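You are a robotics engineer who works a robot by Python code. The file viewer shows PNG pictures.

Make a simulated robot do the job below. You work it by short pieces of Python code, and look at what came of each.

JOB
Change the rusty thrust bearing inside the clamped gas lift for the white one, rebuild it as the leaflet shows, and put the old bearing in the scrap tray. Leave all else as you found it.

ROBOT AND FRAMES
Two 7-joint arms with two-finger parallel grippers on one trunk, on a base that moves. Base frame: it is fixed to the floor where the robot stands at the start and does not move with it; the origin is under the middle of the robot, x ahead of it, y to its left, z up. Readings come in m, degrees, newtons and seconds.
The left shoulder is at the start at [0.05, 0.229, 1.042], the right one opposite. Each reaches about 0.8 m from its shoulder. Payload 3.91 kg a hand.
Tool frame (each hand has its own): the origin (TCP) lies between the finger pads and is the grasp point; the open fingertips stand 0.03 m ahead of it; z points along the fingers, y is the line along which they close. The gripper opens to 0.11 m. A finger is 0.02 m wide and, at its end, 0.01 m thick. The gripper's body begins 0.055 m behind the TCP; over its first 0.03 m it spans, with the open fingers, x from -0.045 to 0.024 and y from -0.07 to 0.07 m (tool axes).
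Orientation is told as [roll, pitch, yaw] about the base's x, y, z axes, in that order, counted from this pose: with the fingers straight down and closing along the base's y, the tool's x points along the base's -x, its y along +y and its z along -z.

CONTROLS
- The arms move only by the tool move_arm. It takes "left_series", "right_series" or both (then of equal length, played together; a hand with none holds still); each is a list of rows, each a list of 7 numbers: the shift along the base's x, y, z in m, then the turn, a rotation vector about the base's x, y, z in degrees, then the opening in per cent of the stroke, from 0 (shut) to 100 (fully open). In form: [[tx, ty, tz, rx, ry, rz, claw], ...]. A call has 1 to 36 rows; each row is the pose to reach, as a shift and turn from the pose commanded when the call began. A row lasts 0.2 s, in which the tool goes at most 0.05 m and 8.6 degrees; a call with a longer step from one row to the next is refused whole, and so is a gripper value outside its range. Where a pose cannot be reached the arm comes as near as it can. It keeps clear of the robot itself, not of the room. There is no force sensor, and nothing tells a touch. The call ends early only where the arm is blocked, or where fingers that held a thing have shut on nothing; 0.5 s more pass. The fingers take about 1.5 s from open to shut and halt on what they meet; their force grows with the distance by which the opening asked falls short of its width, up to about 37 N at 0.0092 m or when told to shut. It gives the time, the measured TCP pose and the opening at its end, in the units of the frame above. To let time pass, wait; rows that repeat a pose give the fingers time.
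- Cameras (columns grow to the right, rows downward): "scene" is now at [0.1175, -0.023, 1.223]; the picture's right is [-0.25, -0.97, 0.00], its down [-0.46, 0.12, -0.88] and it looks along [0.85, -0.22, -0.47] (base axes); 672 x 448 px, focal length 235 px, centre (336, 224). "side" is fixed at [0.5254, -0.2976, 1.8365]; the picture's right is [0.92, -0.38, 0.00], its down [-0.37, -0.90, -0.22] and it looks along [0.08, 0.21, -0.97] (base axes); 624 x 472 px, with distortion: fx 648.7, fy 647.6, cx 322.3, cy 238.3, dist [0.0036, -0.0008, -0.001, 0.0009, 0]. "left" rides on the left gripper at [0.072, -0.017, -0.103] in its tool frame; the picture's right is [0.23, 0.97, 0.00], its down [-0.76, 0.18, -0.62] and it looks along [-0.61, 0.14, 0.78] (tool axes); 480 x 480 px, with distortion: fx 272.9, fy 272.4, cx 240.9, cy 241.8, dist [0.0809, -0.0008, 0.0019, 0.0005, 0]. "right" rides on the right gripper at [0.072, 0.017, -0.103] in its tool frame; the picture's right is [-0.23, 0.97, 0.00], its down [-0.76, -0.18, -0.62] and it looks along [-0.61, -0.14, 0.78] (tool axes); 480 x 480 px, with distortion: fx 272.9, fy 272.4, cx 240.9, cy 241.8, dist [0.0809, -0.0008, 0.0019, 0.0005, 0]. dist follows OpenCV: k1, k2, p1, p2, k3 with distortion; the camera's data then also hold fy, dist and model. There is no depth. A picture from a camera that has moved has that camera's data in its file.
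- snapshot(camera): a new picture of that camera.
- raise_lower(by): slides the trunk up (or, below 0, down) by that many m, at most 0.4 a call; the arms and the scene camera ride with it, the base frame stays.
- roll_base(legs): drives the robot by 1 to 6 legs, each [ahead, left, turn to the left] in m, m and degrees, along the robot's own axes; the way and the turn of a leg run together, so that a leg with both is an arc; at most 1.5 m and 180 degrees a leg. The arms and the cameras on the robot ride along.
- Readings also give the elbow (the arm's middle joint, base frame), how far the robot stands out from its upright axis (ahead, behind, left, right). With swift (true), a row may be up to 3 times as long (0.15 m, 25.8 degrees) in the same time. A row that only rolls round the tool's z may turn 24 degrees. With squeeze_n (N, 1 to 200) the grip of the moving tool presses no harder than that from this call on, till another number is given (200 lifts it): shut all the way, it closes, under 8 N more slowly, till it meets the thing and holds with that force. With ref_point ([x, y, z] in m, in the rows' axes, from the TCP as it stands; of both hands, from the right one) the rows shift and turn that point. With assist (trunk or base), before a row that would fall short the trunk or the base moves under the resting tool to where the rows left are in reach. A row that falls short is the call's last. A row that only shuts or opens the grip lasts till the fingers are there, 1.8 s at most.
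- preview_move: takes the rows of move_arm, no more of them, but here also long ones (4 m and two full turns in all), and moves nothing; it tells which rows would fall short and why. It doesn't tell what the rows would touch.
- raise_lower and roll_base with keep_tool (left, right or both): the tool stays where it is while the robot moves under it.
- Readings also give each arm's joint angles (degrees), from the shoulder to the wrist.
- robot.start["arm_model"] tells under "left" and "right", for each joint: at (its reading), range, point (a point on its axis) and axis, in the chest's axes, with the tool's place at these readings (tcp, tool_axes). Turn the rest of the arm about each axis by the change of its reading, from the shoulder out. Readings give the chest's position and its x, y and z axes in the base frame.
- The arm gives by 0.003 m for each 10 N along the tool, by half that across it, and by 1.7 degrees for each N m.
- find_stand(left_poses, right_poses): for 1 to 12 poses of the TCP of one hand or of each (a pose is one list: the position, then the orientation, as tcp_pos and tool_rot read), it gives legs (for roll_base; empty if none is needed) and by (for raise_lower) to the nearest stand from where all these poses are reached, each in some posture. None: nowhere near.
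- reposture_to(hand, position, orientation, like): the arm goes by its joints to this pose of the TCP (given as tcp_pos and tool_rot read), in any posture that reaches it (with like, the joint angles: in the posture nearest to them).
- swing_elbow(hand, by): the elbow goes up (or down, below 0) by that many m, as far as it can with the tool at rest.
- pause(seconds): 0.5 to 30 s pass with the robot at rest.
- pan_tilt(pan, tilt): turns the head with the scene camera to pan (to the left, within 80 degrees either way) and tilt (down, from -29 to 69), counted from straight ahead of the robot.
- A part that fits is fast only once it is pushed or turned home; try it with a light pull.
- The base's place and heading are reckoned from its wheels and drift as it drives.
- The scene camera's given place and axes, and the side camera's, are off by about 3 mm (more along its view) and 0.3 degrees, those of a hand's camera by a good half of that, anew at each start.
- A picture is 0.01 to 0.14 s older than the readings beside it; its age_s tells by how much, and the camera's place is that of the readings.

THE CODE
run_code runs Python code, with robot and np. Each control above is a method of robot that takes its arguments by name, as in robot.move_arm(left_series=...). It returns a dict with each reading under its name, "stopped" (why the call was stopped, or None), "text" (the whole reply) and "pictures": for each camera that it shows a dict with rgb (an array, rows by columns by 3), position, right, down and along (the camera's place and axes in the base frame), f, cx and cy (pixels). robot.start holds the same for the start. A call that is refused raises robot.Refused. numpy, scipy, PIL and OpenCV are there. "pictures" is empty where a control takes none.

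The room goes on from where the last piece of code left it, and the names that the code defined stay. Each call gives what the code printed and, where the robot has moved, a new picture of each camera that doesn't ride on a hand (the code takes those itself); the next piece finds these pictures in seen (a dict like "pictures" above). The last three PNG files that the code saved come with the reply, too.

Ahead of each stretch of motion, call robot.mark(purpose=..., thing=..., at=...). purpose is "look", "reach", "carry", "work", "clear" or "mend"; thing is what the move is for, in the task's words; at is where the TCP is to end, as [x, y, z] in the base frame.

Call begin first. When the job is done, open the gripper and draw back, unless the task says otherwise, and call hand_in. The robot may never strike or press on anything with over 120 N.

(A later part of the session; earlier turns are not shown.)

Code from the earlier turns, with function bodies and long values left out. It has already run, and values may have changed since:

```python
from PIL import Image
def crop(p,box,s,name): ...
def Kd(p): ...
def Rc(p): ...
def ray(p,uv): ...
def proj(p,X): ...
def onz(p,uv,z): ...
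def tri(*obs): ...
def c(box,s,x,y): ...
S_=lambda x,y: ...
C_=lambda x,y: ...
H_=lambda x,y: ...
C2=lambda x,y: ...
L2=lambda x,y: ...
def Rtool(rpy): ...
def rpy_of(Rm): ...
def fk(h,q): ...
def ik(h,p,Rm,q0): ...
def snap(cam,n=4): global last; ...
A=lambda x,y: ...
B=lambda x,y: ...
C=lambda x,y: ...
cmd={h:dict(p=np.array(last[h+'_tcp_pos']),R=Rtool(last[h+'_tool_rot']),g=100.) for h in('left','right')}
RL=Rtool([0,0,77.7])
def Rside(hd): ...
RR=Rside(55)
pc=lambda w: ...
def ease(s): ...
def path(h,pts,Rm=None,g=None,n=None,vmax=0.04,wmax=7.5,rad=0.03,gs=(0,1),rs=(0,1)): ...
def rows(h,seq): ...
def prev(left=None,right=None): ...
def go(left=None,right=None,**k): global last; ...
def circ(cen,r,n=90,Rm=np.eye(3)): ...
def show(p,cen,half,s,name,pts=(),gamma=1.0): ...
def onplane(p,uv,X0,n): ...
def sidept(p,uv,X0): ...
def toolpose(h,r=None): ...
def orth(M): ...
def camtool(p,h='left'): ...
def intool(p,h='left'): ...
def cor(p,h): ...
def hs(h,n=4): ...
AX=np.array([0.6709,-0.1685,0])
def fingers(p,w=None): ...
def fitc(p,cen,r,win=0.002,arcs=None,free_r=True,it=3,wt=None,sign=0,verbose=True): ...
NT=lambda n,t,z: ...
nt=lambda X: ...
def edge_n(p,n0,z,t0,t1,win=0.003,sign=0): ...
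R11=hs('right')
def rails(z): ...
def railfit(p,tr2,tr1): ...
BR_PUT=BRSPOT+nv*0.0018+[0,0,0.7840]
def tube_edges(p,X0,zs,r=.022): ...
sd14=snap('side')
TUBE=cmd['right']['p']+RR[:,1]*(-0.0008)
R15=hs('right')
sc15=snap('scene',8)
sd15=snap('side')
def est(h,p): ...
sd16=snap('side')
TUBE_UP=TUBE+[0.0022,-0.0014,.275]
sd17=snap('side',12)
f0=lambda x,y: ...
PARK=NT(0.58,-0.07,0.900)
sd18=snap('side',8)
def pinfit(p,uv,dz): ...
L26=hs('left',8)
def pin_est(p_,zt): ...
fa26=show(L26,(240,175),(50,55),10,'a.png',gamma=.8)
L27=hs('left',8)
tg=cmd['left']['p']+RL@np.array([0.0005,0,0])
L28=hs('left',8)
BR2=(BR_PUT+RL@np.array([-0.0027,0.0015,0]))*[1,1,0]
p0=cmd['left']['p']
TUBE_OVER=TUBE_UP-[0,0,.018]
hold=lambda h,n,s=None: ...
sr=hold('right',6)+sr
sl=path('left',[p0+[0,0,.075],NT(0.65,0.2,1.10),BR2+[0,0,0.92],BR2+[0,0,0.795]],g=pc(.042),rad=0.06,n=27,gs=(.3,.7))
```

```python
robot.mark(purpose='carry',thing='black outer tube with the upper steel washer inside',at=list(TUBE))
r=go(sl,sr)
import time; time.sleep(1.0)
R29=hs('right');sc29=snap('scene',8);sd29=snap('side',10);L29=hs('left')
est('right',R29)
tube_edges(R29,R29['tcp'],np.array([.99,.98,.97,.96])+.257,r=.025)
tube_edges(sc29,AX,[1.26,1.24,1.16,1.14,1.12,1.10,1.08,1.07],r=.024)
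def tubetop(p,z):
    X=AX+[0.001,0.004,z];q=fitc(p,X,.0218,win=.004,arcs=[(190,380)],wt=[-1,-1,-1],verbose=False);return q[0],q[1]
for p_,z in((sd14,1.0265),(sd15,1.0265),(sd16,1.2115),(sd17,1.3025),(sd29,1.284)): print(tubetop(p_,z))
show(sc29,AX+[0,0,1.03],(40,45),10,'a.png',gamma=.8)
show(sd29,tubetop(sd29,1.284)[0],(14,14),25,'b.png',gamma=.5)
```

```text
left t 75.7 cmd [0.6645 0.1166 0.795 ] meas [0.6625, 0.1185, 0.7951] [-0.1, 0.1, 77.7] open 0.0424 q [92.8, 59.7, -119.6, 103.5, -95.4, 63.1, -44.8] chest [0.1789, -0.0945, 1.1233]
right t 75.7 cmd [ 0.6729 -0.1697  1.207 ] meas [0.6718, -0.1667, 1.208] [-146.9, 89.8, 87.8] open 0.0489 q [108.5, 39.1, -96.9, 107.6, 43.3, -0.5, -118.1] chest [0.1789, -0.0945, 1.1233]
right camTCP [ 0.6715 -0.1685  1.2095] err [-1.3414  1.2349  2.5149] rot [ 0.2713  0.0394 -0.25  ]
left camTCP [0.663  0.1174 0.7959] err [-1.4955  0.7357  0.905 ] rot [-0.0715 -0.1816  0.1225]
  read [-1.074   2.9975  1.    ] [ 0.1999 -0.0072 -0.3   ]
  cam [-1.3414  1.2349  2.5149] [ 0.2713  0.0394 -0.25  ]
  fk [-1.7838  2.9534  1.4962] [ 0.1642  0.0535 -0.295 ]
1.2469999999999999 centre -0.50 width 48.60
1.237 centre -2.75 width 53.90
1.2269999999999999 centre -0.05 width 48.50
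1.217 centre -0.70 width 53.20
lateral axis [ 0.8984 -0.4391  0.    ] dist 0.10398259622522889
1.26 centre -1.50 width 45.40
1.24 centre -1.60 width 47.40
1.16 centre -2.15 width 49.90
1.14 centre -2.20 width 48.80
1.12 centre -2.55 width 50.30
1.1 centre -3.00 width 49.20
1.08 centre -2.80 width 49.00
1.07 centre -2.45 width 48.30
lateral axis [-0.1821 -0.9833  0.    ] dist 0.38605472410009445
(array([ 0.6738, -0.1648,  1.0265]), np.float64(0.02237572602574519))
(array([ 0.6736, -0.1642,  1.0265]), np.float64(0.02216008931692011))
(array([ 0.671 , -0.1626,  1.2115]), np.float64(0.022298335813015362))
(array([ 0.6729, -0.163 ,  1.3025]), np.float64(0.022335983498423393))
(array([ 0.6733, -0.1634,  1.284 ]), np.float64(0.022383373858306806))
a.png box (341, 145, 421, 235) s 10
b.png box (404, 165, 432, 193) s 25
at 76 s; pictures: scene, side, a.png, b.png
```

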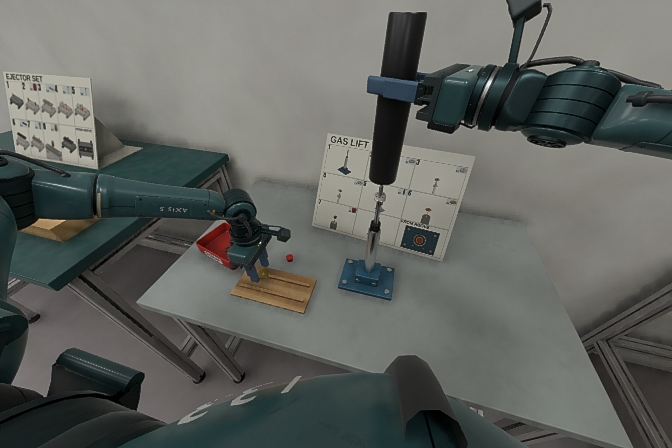

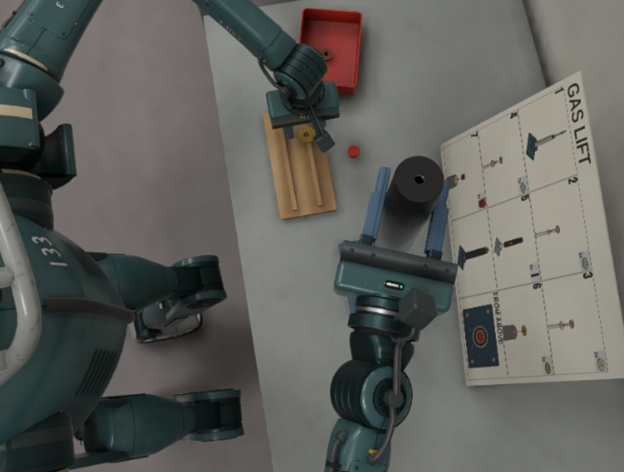

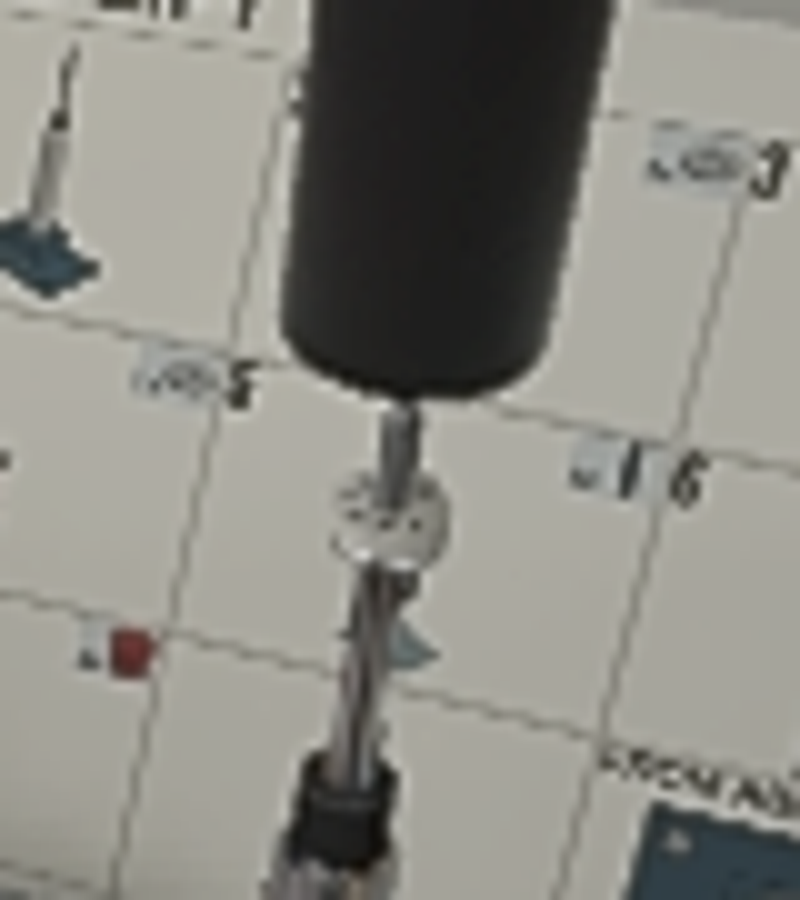

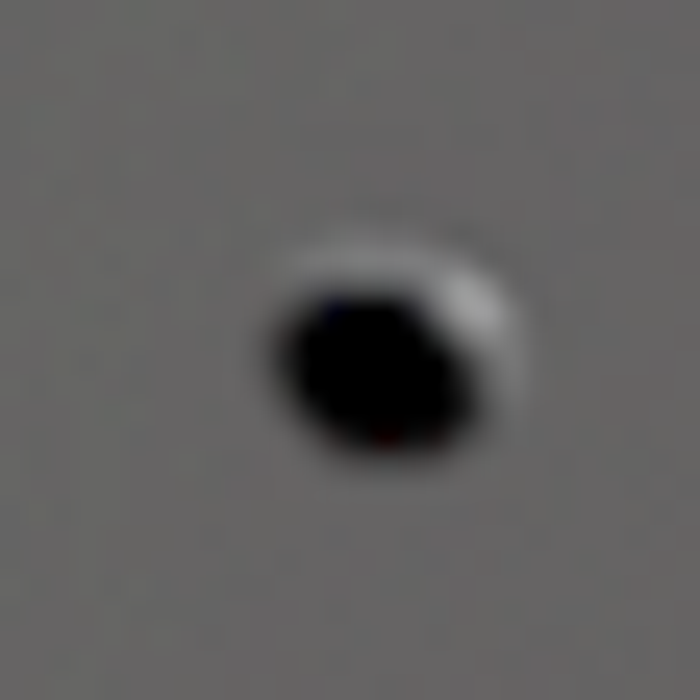

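```python
tg=TUBE+[0.0020,-0.0021,0.142]
r=go(None,path('right',[tg],n=10))
R30=hs('right');sc30=snap('scene',8);sd30=snap('side',10)
est('right',R30)
tube_edges(sc30,AX,[1.15,1.13,1.04,1.02,1.0,.98,.96],r=.024)
print(tubetop(sd30,1.0265+.142))
show(sc30,AX+[0,0,.95],(40,45),10,'a.png',gamma=.8)
show(sd30,tubetop(sd30,1.1685)[0],(14,14),25,'b.png',gamma=.5)
```

```text
right t 78.2 cmd [ 0.6727 -0.1704  1.092 ] meas [0.6708, -0.1708, 1.0918] [-157.2, 89.8, 77.5] open 0.0489 q [81.3, 40.4, -85.2, 109.8, 28.5, -2.2, -125.1] chest [0.1789, -0.0946, 1.1233]
right camTCP [ 0.6706 -0.1712  1.0929] err [-2.1056 -0.836   0.9087] rot [ 0.2029 -0.0937 -0.2313]
  read [-1.874  -0.4025 -0.2   ] [ 0.1954 -0.0428 -0.3   ]
  cam [-2.1056 -0.836   0.9087] [ 0.2029 -0.0937 -0.2313]
  fk [-2.5918  0.9303  0.713 ] [ 0.1058 -0.1084 -0.2933]
1.15 centre 0.35 width 46.10
1.13 centre 0.90 width 46.40
1.04 centre -0.10 width 49.80
1.02 centre -0.40 width 49.60
1.0 centre -0.60 width 49.00
0.98 centre 0.20 width 49.00
0.96 centre -0.30 width 48.60
lateral axis [-0.1818 -0.9833  0.    ] dist 0.3860365267691647
(array([ 0.6726, -0.1658,  1.1685]), np.float64(0.022214339096208357))
a.png box (336, 176, 416, 266) s 10
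b.png box (389, 201, 417, 229) s 25
at 78 s; pictures: scene, side, a.png, b.png
```

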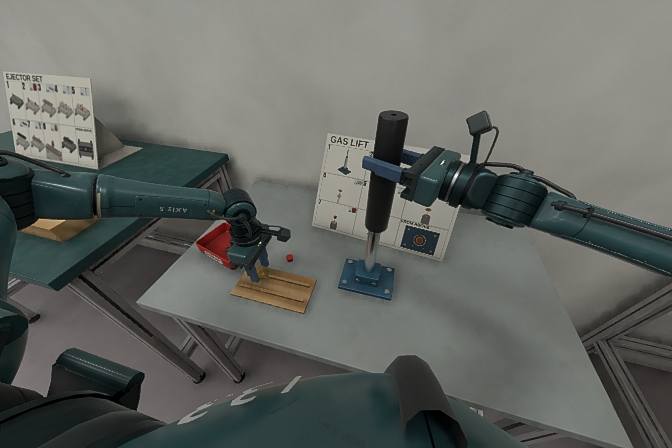

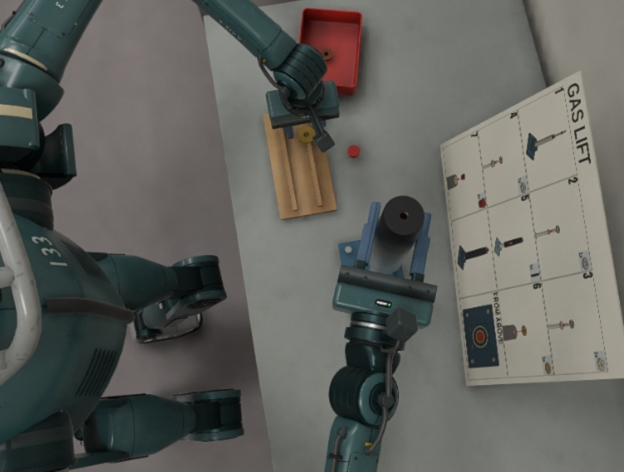

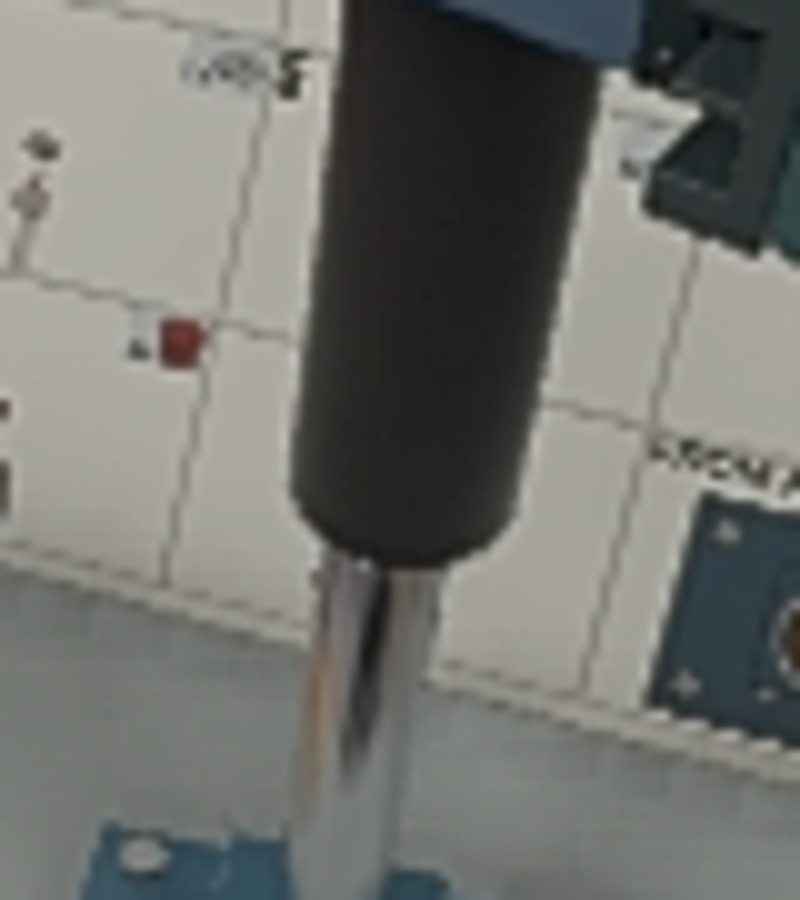

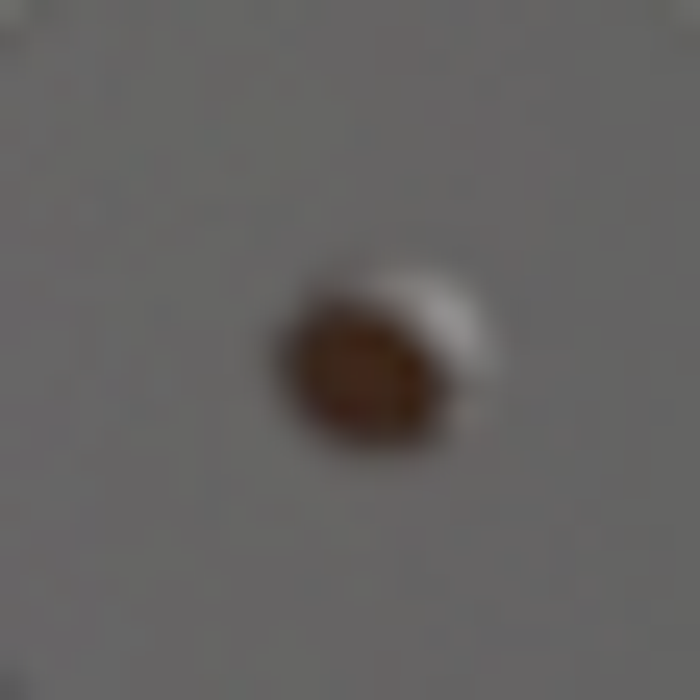

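```python
tg=TUBE+[0.0014,-0.0001,0.025]
r=go(None,path('right',[TUBE+[0.0029,-0.0004,0.138],tg],n=10,rad=.002))
R31=hs('right');sc31=snap('scene',8);sd31=snap('side',10)
est('right',R31)
tube_edges(sc31,AX,[1.04,1.03,1.02,.90,.88,.86,.84],r=.024)
print(tubetop(sd31,1.0265+.025))
show(sc31,AX+[0,0,.93],(50,70),7,'a.png',gamma=.8)
show(sd31,tubetop(sd31,1.0515)[0],(14,14),25,'b.png',gamma=.5)
```

```text
right t 80.5 cmd [ 0.6721 -0.1684  0.975 ] meas [0.6712, -0.1676, 0.9771] [160.3, 89.8, 35.1] open 0.0489 q [60.1, 37.3, -79.3, 103.3, 16.6, 3.9, -131.5] chest [0.179, -0.0946, 1.1233]
right camTCP [ 0.6714 -0.1696  0.9776] err [-0.6797 -1.2007  2.636 ] rot [ 0.0776 -0.2597 -0.3642]
  read [-0.874   0.7975  2.1   ] [ 0.1153 -0.1634 -0.2   ]
  cam [-0.6797 -1.2007  2.636 ] [ 0.0776 -0.2597 -0.3642]
  fk [-1.2792  1.13    2.4363] [ 0.0918 -0.2329 -0.3328]
1.04 centre -2.95 width 45.30
1.03 centre -3.40 width 46.00
1.02 centre -2.95 width 47.30
0.9 centre -2.40 width 48.60
0.88 centre -2.55 width 48.50
0.86 centre -1.80 width 48.40
0.84 centre -1.75 width 48.90
lateral axis [-0.1818 -0.9833  0.    ] dist 0.3860365267691647
(array([ 0.6739, -0.1627,  1.0515]), np.float64(0.022338693827273156))
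a.png box (325, 158, 425, 298) s 7
b.png box (377, 222, 405, 250) s 25
at 81 s; pictures: scene, side, a.png, b.png
```

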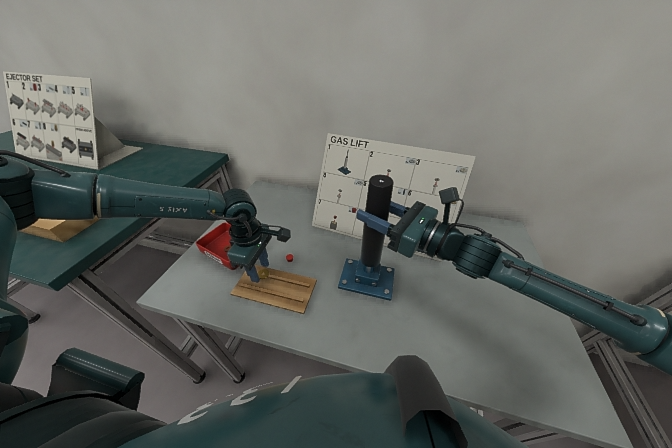

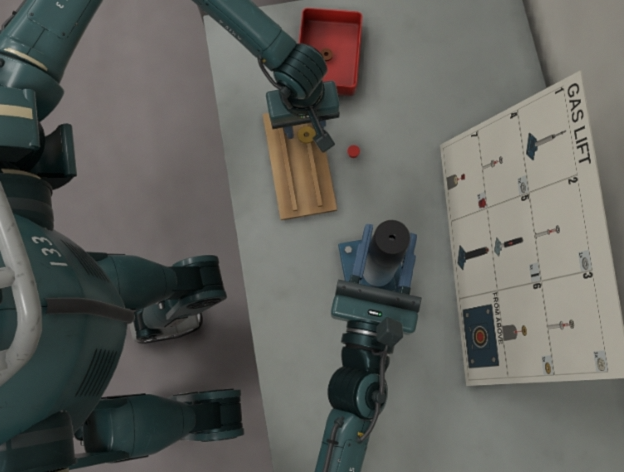

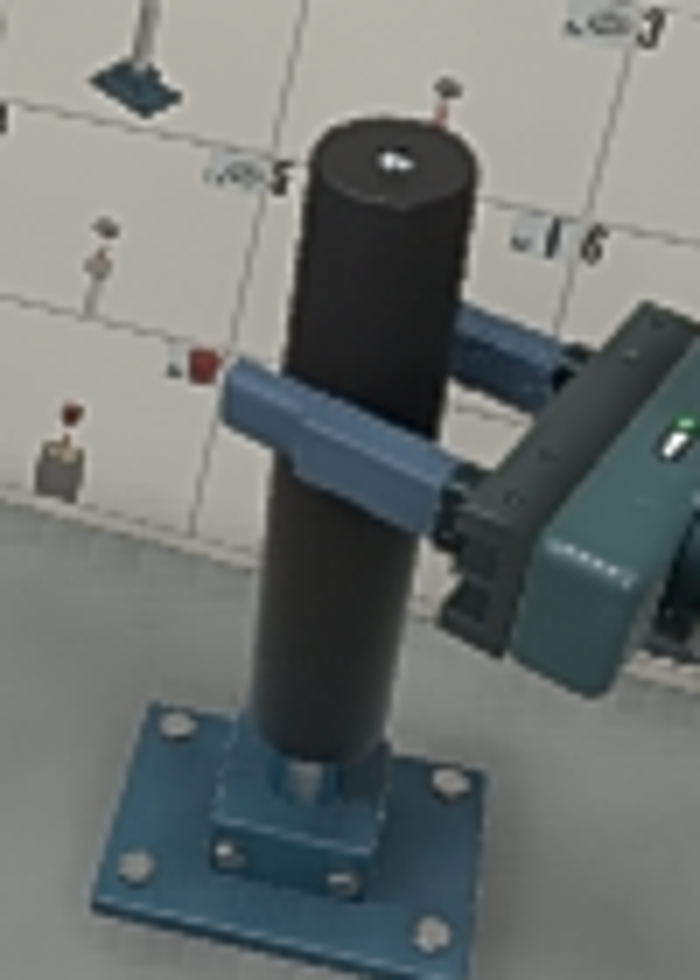

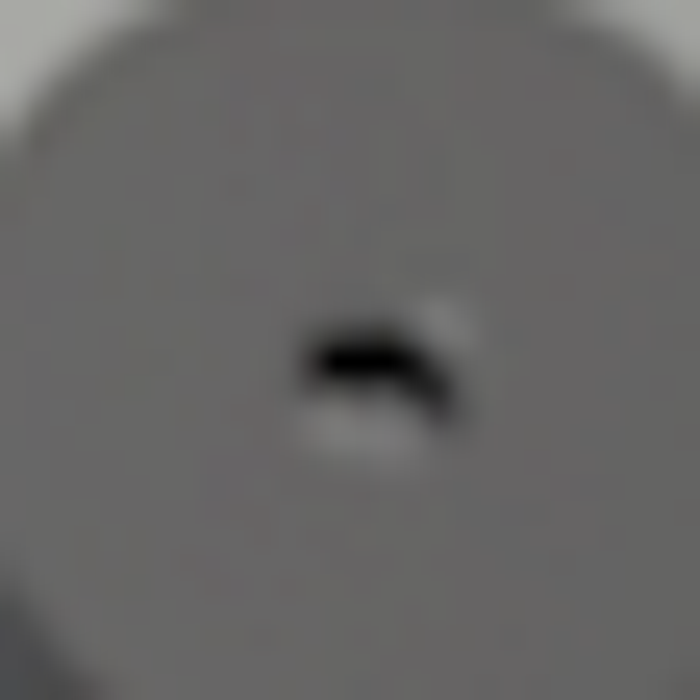

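```python
print(onz(sd18,c((270,190),7,854,354),1.041),onz(sd14,c((310,210),6,492,183),1.041),tubetop(sd31,1.0535))
tg=TUBE+[0.0012,-0.0012,0]
r=go(None,[(tg+[0,0,d],RR,0.) for d in(.0235,.021,.0185,.016,.0125,.008,.004,.001,-.0005)])
R32=hs('right');sc32=snap('scene',8);sd32=snap('side',10)
est('right',R32)
print(tubetop(sd32,1.0265))
show(sc32,AX+[0,0,1.02],(25,25),14,'a.png',gamma=.8)
show(sc15,AX+[0,0,1.02],(25,25),14,'b.png',gamma=.8)
Image.fromarray(np.vstack([R15['rgb'][:70,90:290],R32['rgb'][:70,90:290]])).resize((1000,700),Image.BICUBIC).save('c.png')
```

```text
[ 0.6742 -0.1647  1.041 ] [ 0.6742 -0.1647  1.041 ] (array([ 0.6735, -0.163 ,  1.0535]), np.float64(0.02228043116114743))
right t 82.6 cmd [ 0.6719 -0.1695  0.9495] meas [0.6695, -0.1686, 0.951] [-142.1, 89.7, 92.7] open 0.0488 q [56.1, 36.4, -78.4, 100.9, 14.7, 6.3, -132.8] chest [0.1798, -0.0961, 1.1227]
right camTCP [ 0.6706 -0.1701  0.9525] err [-1.2514 -0.5547  3.0221] rot [ 0.2979  0.0853 -0.2789]
  read [-2.374   0.8975  1.5   ] [ 0.2996  0.0147 -0.2   ]
  cam [-1.2514 -0.5547  3.0221] [ 0.2979  0.0853 -0.2789]
  fk [-1.4038  0.5706  1.1785] [ 0.3627  0.0314 -0.2188]
(array([ 0.6731, -0.1647,  1.0265]), np.float64(0.02233558032935147))
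a.png box (355, 169, 405, 219) s 14
b.png box (355, 169, 405, 219) s 14
at 83 s; pictures: scene, side, a.png, b.png, c.png
```

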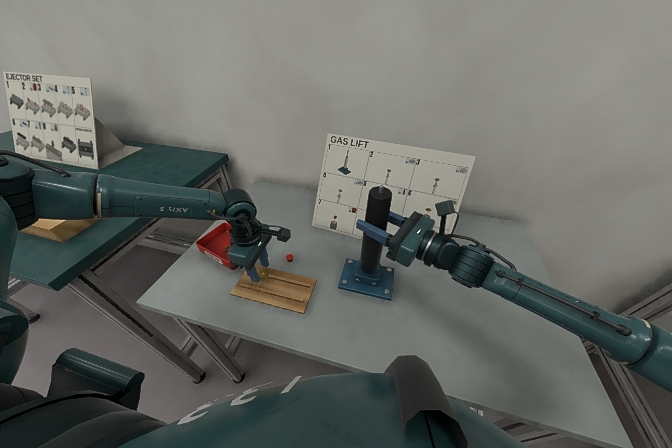

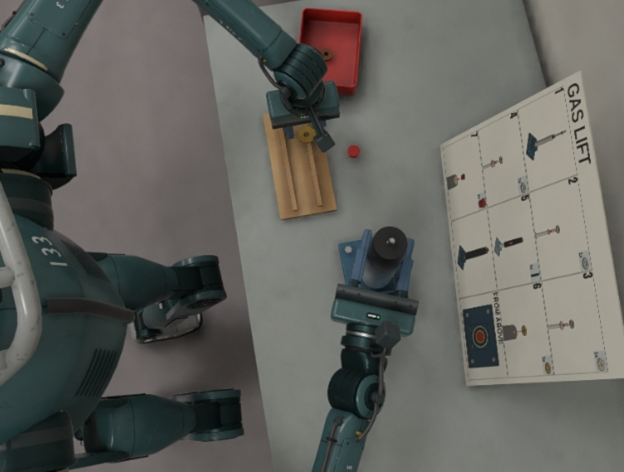

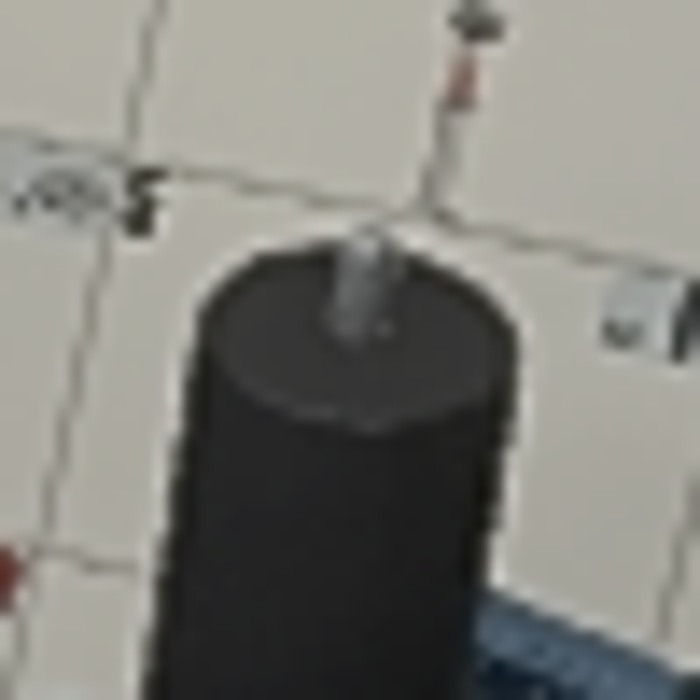

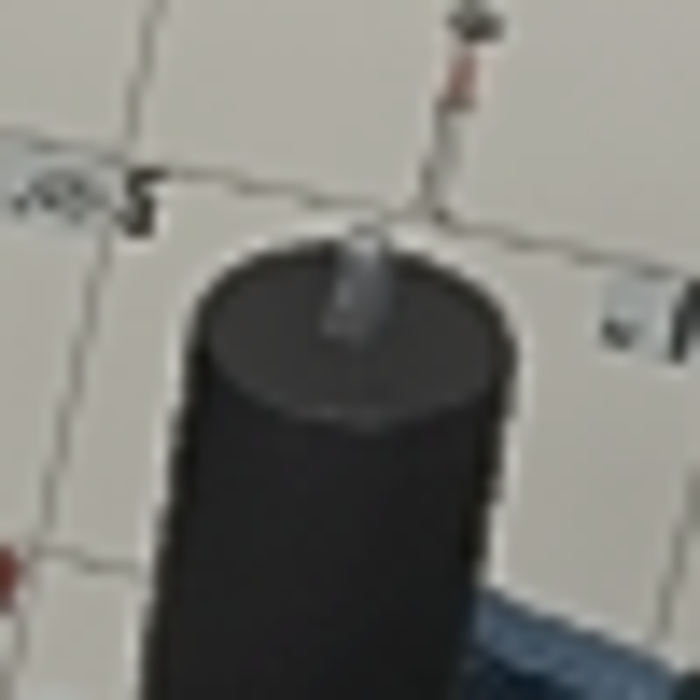

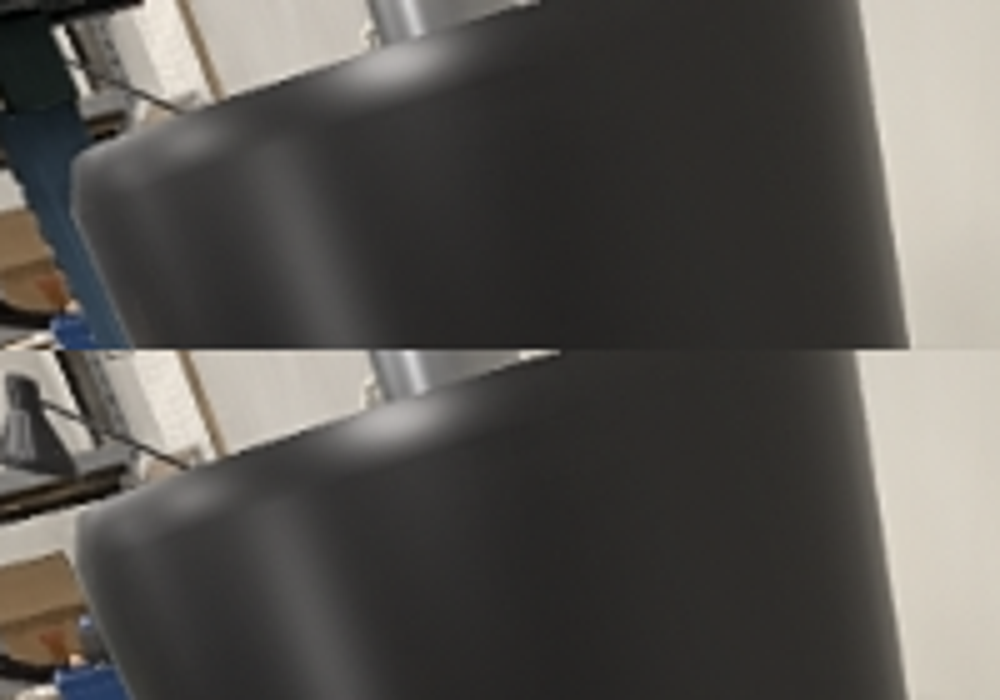

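```python
OBS=AX-RR[:,2]*0.10+[0,0,0.988]
robot.mark(purpose='clear',thing='black outer tube of the gas lift',at=list(OBS))
p0=cmd['right']['p']
s_=path('right',[OBS],n=6)
r=go(None,[(p0,RR,pc(.072))]+[(a,b,pc(.072)) for a,b,_ in s_])
R33=hs('right');L33=hs('left',6)
fb33=show(R33,(230,70),(55,40),11,'b.png',gamma=.7)
o=railfit(L33,(.2,.235),(.19,.25))
w33=fitc(L33,L33['tcp']*[1,1,0]+[0,0,o[0]+.0025],.016,win=.003,wt=[1,1,-1])
show(L33,(240,175),(90,80),6,'a.png',[circ(w33[0],w33[1])],gamma=.9)
```

```text
right t 85.0 cmd [ 0.6135 -0.2504  0.988 ] meas [0.611, -0.2485, 0.9883] [-137.9, 89.7, 96.9] open 0.0719 q [58.2, 56.4, -78.4, 115.9, 14.6, 10.4, -127.1] chest [0.1793, -0.0961, 1.1227]
right camTCP [ 0.6105 -0.2494  0.989 ] err [-3.0346  1.0148  1.0491] rot [ 0.2427  0.0628 -0.2528]
left camTCP [0.663  0.1173 0.7959] err [-1.4757  0.6245  0.8969] rot [-0.0777 -0.1937  0.1241]
b.png box (175, 30, 285, 110) s 11
rail top z 0.7538843879361307 below TCP 42.0 dn rail2 2.9 rail1 -42.2 res [0.1307 0.06  ]
fit [0.6641 0.1141 0.7564] r 15.80 med res 0.11 n 120 in tool [ 2.8073 -1.6129 39.5203]
a.png box (150, 95, 330, 255) s 6
at 85 s; pictures: scene, side, b.png, a.png
```

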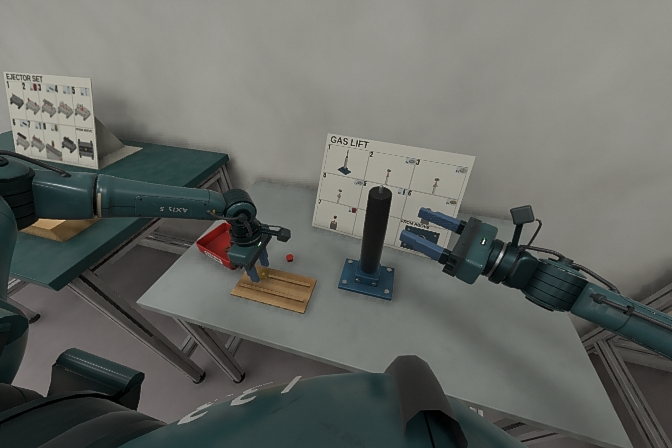

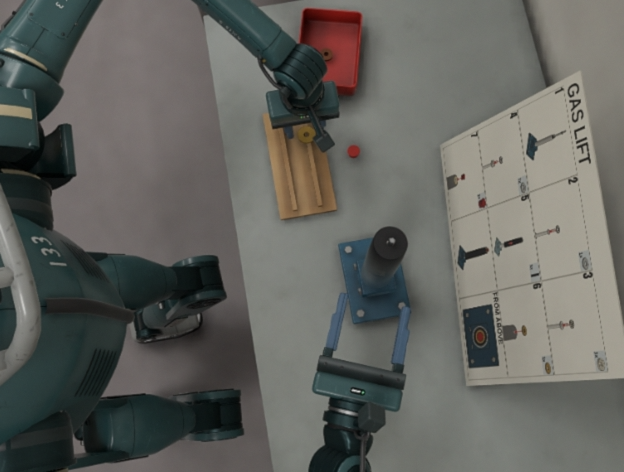

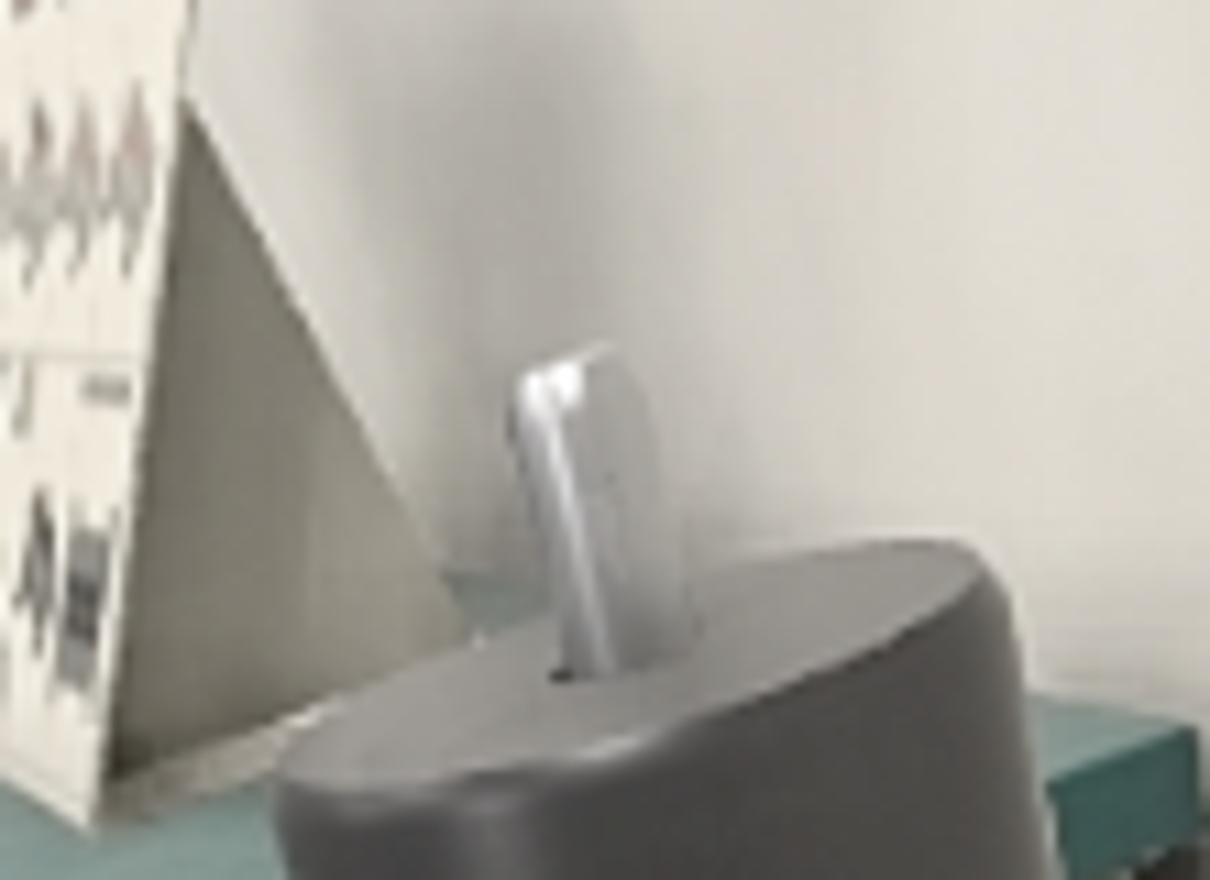

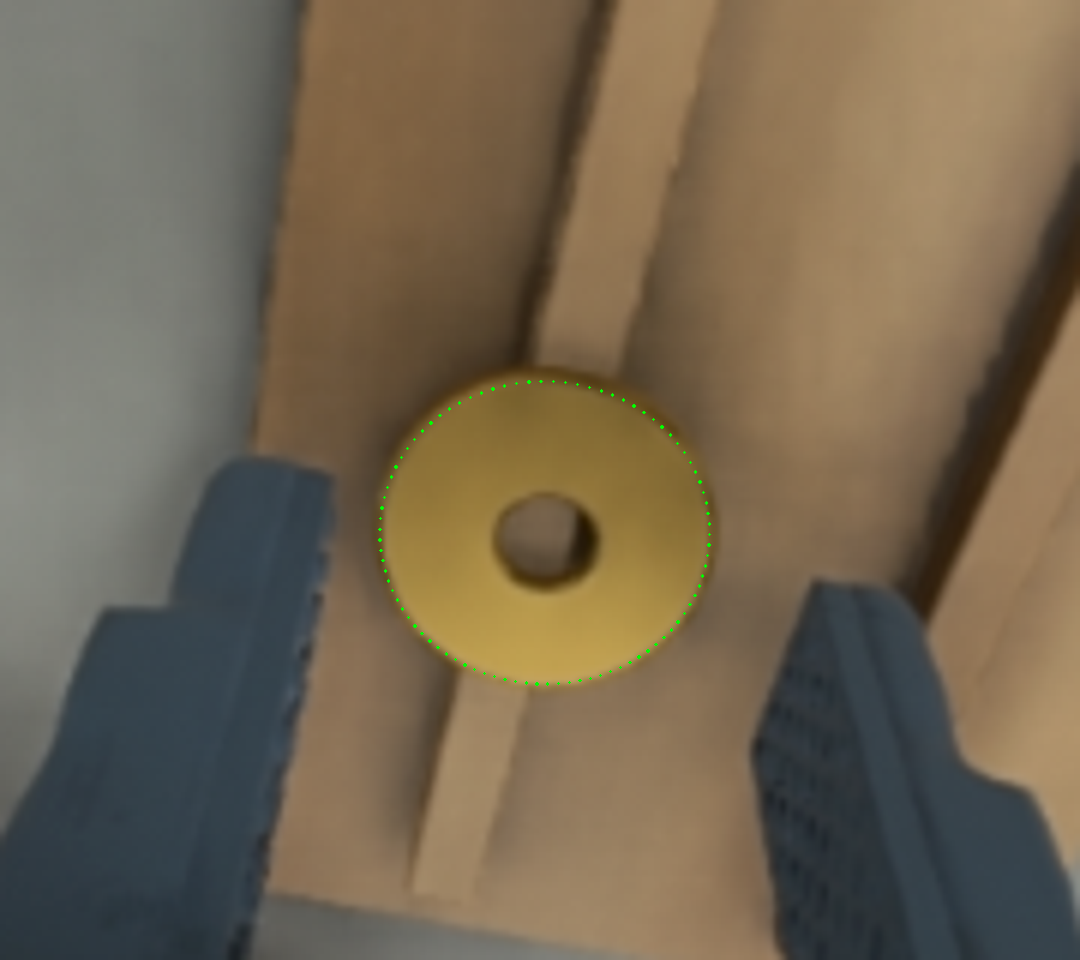

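```python
f11=lambda x,y:c((175,5),10,x,y)
print('before',[sidept(R11,f11(*q),AX) for q in[(490,470),(228,858),(878,655)]])
print('now',[sidept(R33,fb33(*q),AX) for q in[(568,358),(280,771),(977,551)]])
tg=cmd['left']['p']+RL@np.array([0.0023,-0.0012,0.0122])
robot.mark(purpose='reach',thing='brass washer of the gas lift',at=list(tg))
r=go(path('left',[tg+[0,0,.005],tg],g=pc(.038),n=4,rad=.003,gs=(.5,1))+[(tg,RL,0.)],squeeze_n=20)
L34=hs('left',6)
o=railfit(L34,(.2,.235),(.19,.25))
w34=fitc(L34,L34['tcp']*[1,1,0]+[0,0,o[0]+.0025],.016,win=.003,wt=[1,1,-1])
show(L34,(240,185),(70,60),7,'a.png',[circ(w34[0],w34[1])],gamma=.9)
```

```text
before [array([   0.5, 1040.8]), array([ -21.1, 1025.6]), array([  21.6, 1026.5])]
now [array([   0.4, 1041.4]), array([ -21.6, 1026.2]), array([  21.1, 1027.1])]
left t 86.5 cmd [0.6652 0.1141 0.7828] meas [0.663, 0.1161, 0.7839] [-0.1, 0.1, 77.7] open 0.0316 q [91.1, 58.5, -119.7, 102.2, -96.0, 61.7, -44.6] chest [0.1793, -0.0961, 1.1227]
left camTCP [0.6625 0.1157 0.7837] err [-2.6845  1.6022  0.8545] rot [-0.0358  0.0333  0.1371]
rail top z 0.7533535405468545 below TCP 30.3 dn rail2 1.4 rail1 -43.7 res [0.1134 0.0564]
fit [0.662  0.1152 0.7559] r 15.78 med res 0.08 n 120 in tool [ 0.5596  0.3355 27.8015]
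a.png box (170, 125, 310, 245) s 7
at 87 s; pictures: scene, side, a.png
```

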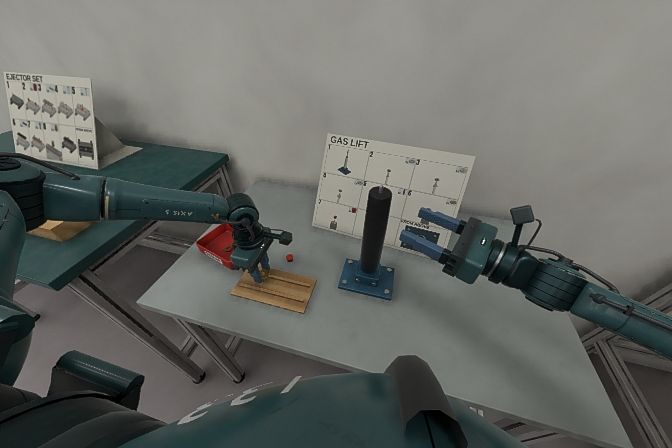

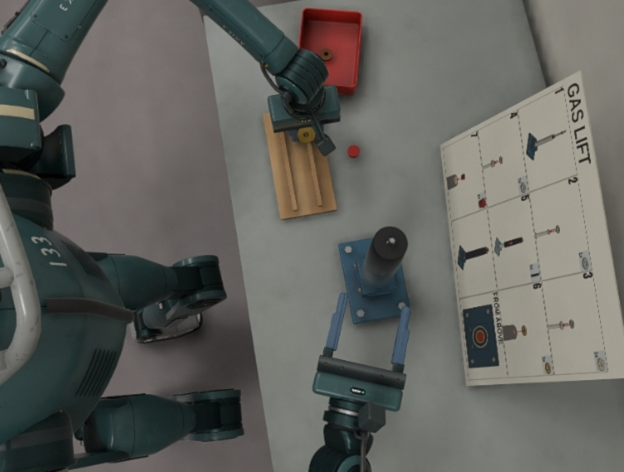

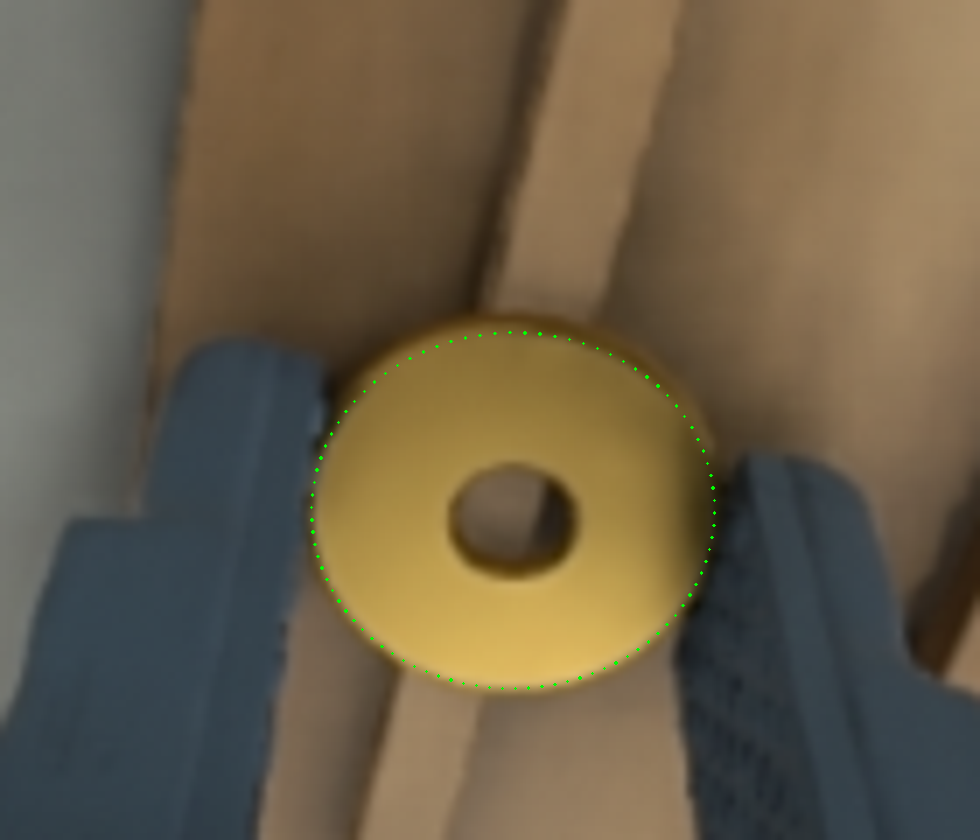

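```python
PINC=np.array([0.6722,-0.1685,0])
tg=PINC-RL@np.array([0.00055,0.0003,0])
robot.mark(purpose='carry',thing='brass washer of the gas lift',at=list(tg+[0,0,1.057]))
p0=cmd['left']['p']
sl=path('left',[p0+[0,0,.15],NT(0.66,0.15,1.115),tg+[0,0,1.115],tg+[0,0,1.079]],rad=0.07)
sl=sl[:-1]+[(tg+[0,0,z],RL,0.) for z in(1.078,1.0758,1.075)]
print([nt(s[0]).round(3) for s in sl[-8:]])
r=go(sl)
L35=hs('left',6);R35=hs('right',6);est('left',L35)
fa35=show(L35,(240,175),(60,60),8,'a.png',gamma=.7)
fb35=show(R35,(230,65),(55,45),11,'b.png',gamma=.8)
```

```text
[array([0.678, 0.056, 1.115]), array([0.685, 0.021, 1.114]), array([ 0.691, -0.006,  1.109]), array([ 0.693, -0.018,  1.095]), array([ 0.693, -0.018,  1.083]), array([ 0.693, -0.018,  1.078]), array([ 0.693, -0.018,  1.076]), array([ 0.693, -0.018,  1.075])]
left t 91.1 cmd [ 0.6726 -0.168   1.075 ] meas [0.6714, -0.1689, 1.0756] [-0.1, 0.1, 77.7] open 0.0311 q [114.3, 14.0, -100.1, 75.4, -66.4, 92.2, -29.9] chest [0.1793, -0.0961, 1.1228]
left camTCP [ 0.6712 -0.1701  1.0757] err [-1.423  -2.1164  0.6947] rot [-0.0798 -0.1378  0.2195]
right camTCP [ 0.6106 -0.2494  0.9891] err [-2.9028  1.034   1.0948] rot [ 0.2597  0.0406 -0.2552]
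  read [-1.2103 -0.8735  0.6   ] [-0.119  -0.0764  0.0001]
  cam [-1.423  -2.1164  0.6947] [-0.0798 -0.1378  0.2195]
  fk [-0.4707 -1.6166  0.6077] [-0.0958 -0.1509  0.0803]
a.png box (180, 115, 300, 235) s 8
b.png box (175, 20, 285, 110) s 11
at 91 s; pictures: scene, side, a.png, b.png
```

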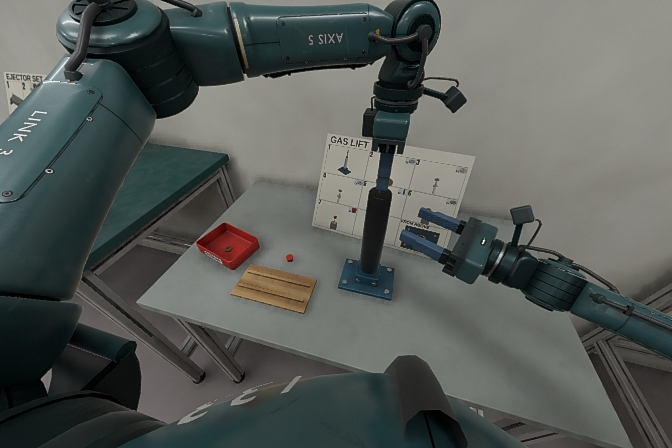

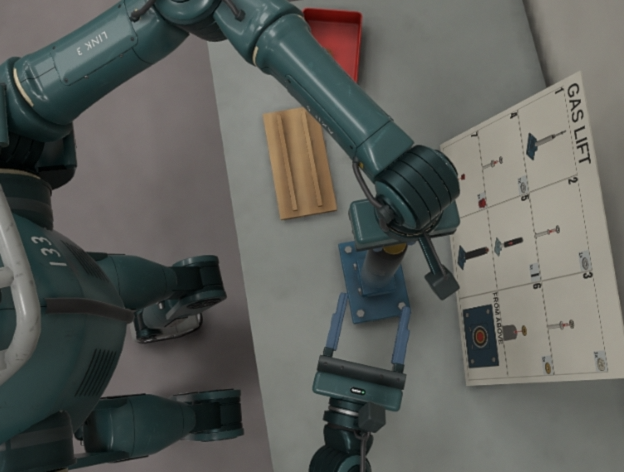

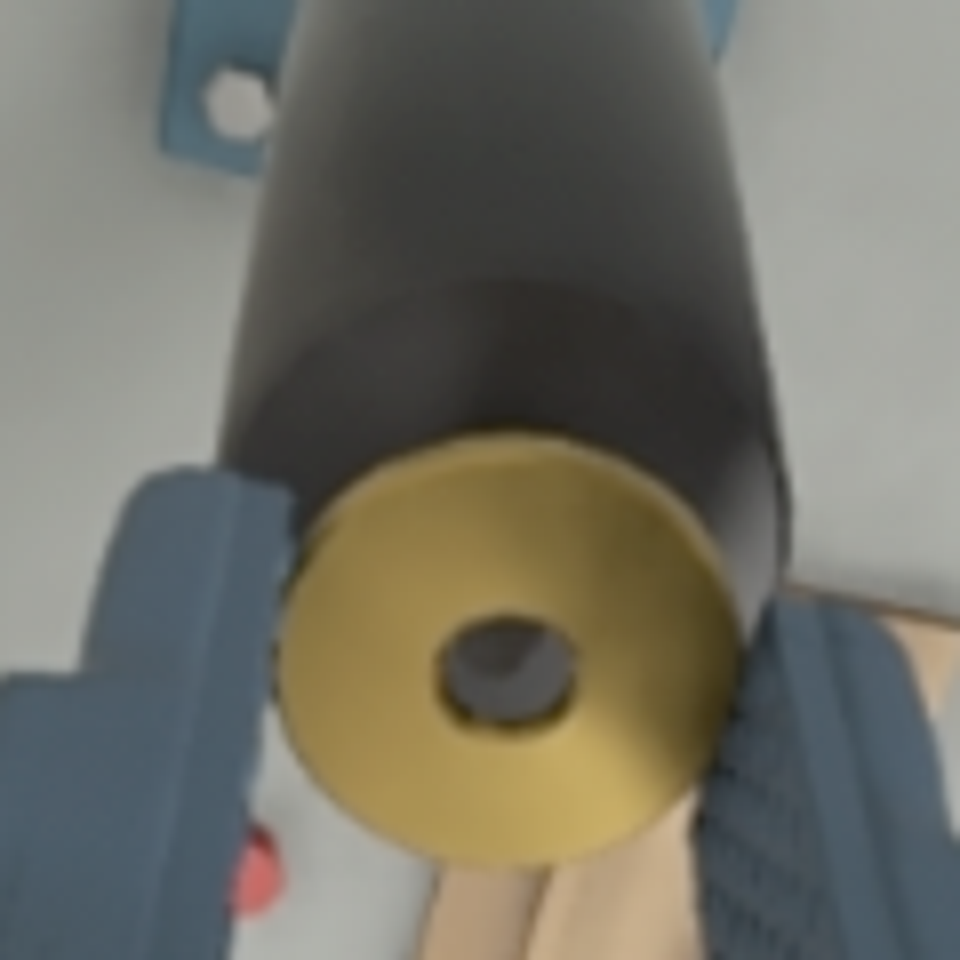

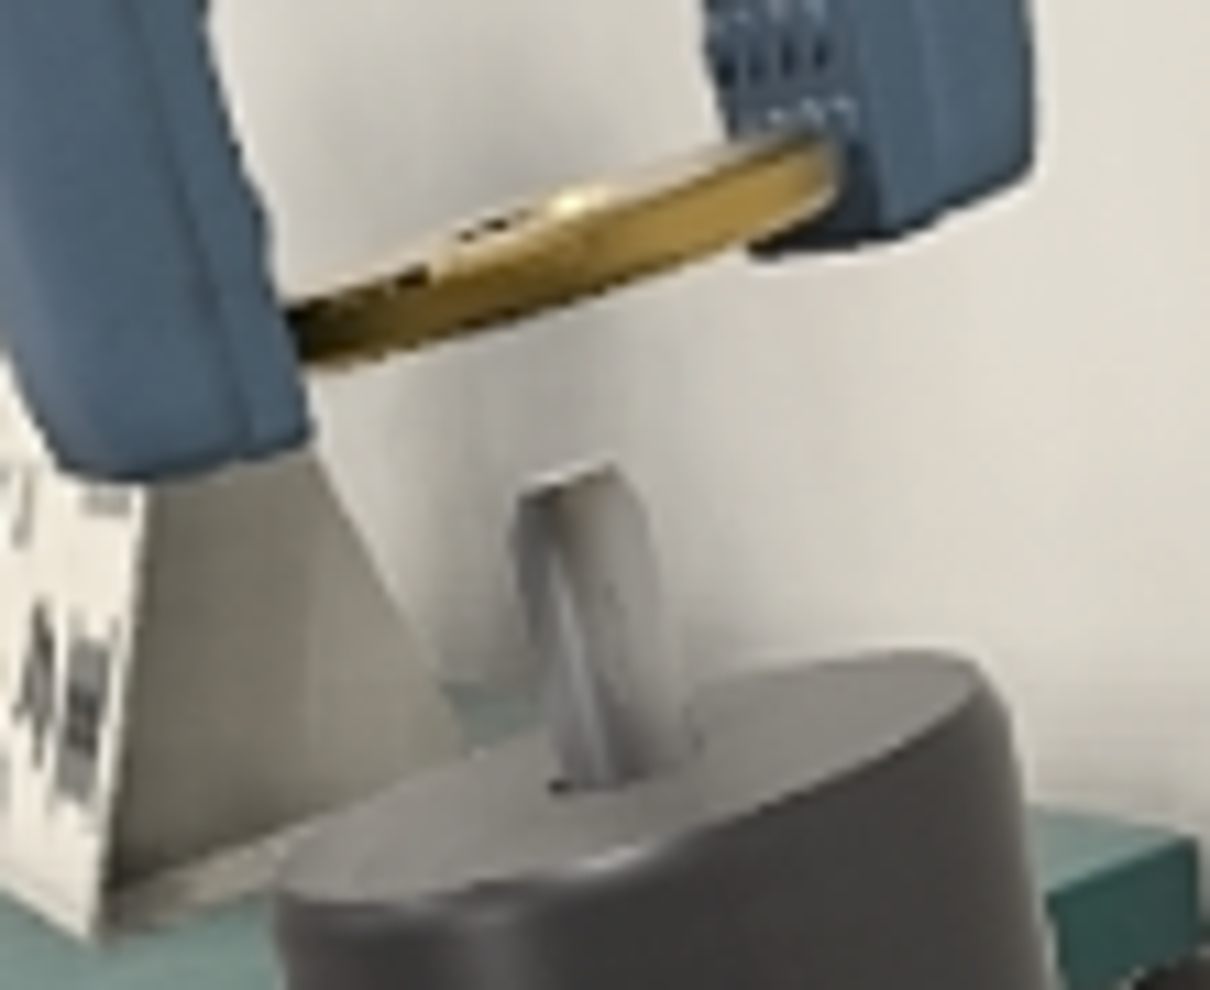

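```python
h35=fitc(L35,onz(L35,fa35(508,675),L35['tcp'][2]-.025),.005,win=.001,wt=[-1,-1,1])
p35=fitc(L35,onz(L35,fa35(498,642),1.041),.00275,win=.001,arcs=[(20,160)],wt=[-1,-1,-1],free_r=False)
W=tri((L35,proj(L35,h35[0])),(R35,fb35(560,212)));Pn=tri((L35,proj(L35,p35[0])),(R35,fb35(568,470)))
print(W,Pn,RL.T@(Pn[0]-W[0])*1000)
```

```text
fit [ 0.6709 -0.1723  1.0507] r 4.82 med res 0.08 n 120 in tool [ 2.1105 -0.0529 25.002 ]
fit [ 0.6717 -0.1695  1.041 ] r 2.75 med res 0.10 n 45 in tool [-0.7394 -0.2418 34.6949]
(array([ 0.6711, -0.1733,  1.0523]), [array([-0.4, -0.3]), array([-0.5, -0. ])]) (array([ 0.6713, -0.1694,  1.0414]), [array([0.6, 0.4]), array([0.7, 0.1])]) [-3.8503  0.585  10.9163]
at 91 s; pictures: none, as the robot has not moved
```

```python
tg=cmd['left']['p']+RL@np.array([-0.0032,0.0001,0.0065])
r=go(path('left',[tg],n=2))
L36=hs('left',6);R36=hs('right',6)
h36=fitc(L36,onz(L36,fa35(508,675),L36['tcp'][2]-.0238),.005,win=.001,wt=[-1,-1,1])
fa36=show(L36,(240,175),(60,60),8,'a.png',gamma=.7)
fb36=show(R36,(230,65),(55,45),11,'b.png',gamma=.8)
```

```text
left t 92.0 cmd [ 0.6732 -0.1649  1.0685] meas [0.6721, -0.1654, 1.0698] [-0.1, 0.1, 77.7] open 0.0311 q [113.8, 15.0, -100.5, 76.7, -66.9, 91.5, -29.7] chest [0.1793, -0.0961, 1.1228]
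left camTCP [ 0.6722 -0.1654  1.0701] err [-0.9996 -0.5291  1.5922] rot [-0.0052 -0.0616  0.1845]
right camTCP [ 0.6106 -0.2494  0.9891] err [-2.9147  1.0419  1.0976] rot [ 0.263   0.044  -0.2505]
fit [ 0.672  -0.1686  1.0463] r 4.92 med res 0.13 n 120 in tool [ 3.1962 -0.4627 23.8001]
a.png box (180, 115, 300, 235) s 8
b.png box (175, 20, 285, 110) s 11
at 92 s; pictures: scene, side, a.png, b.png
```

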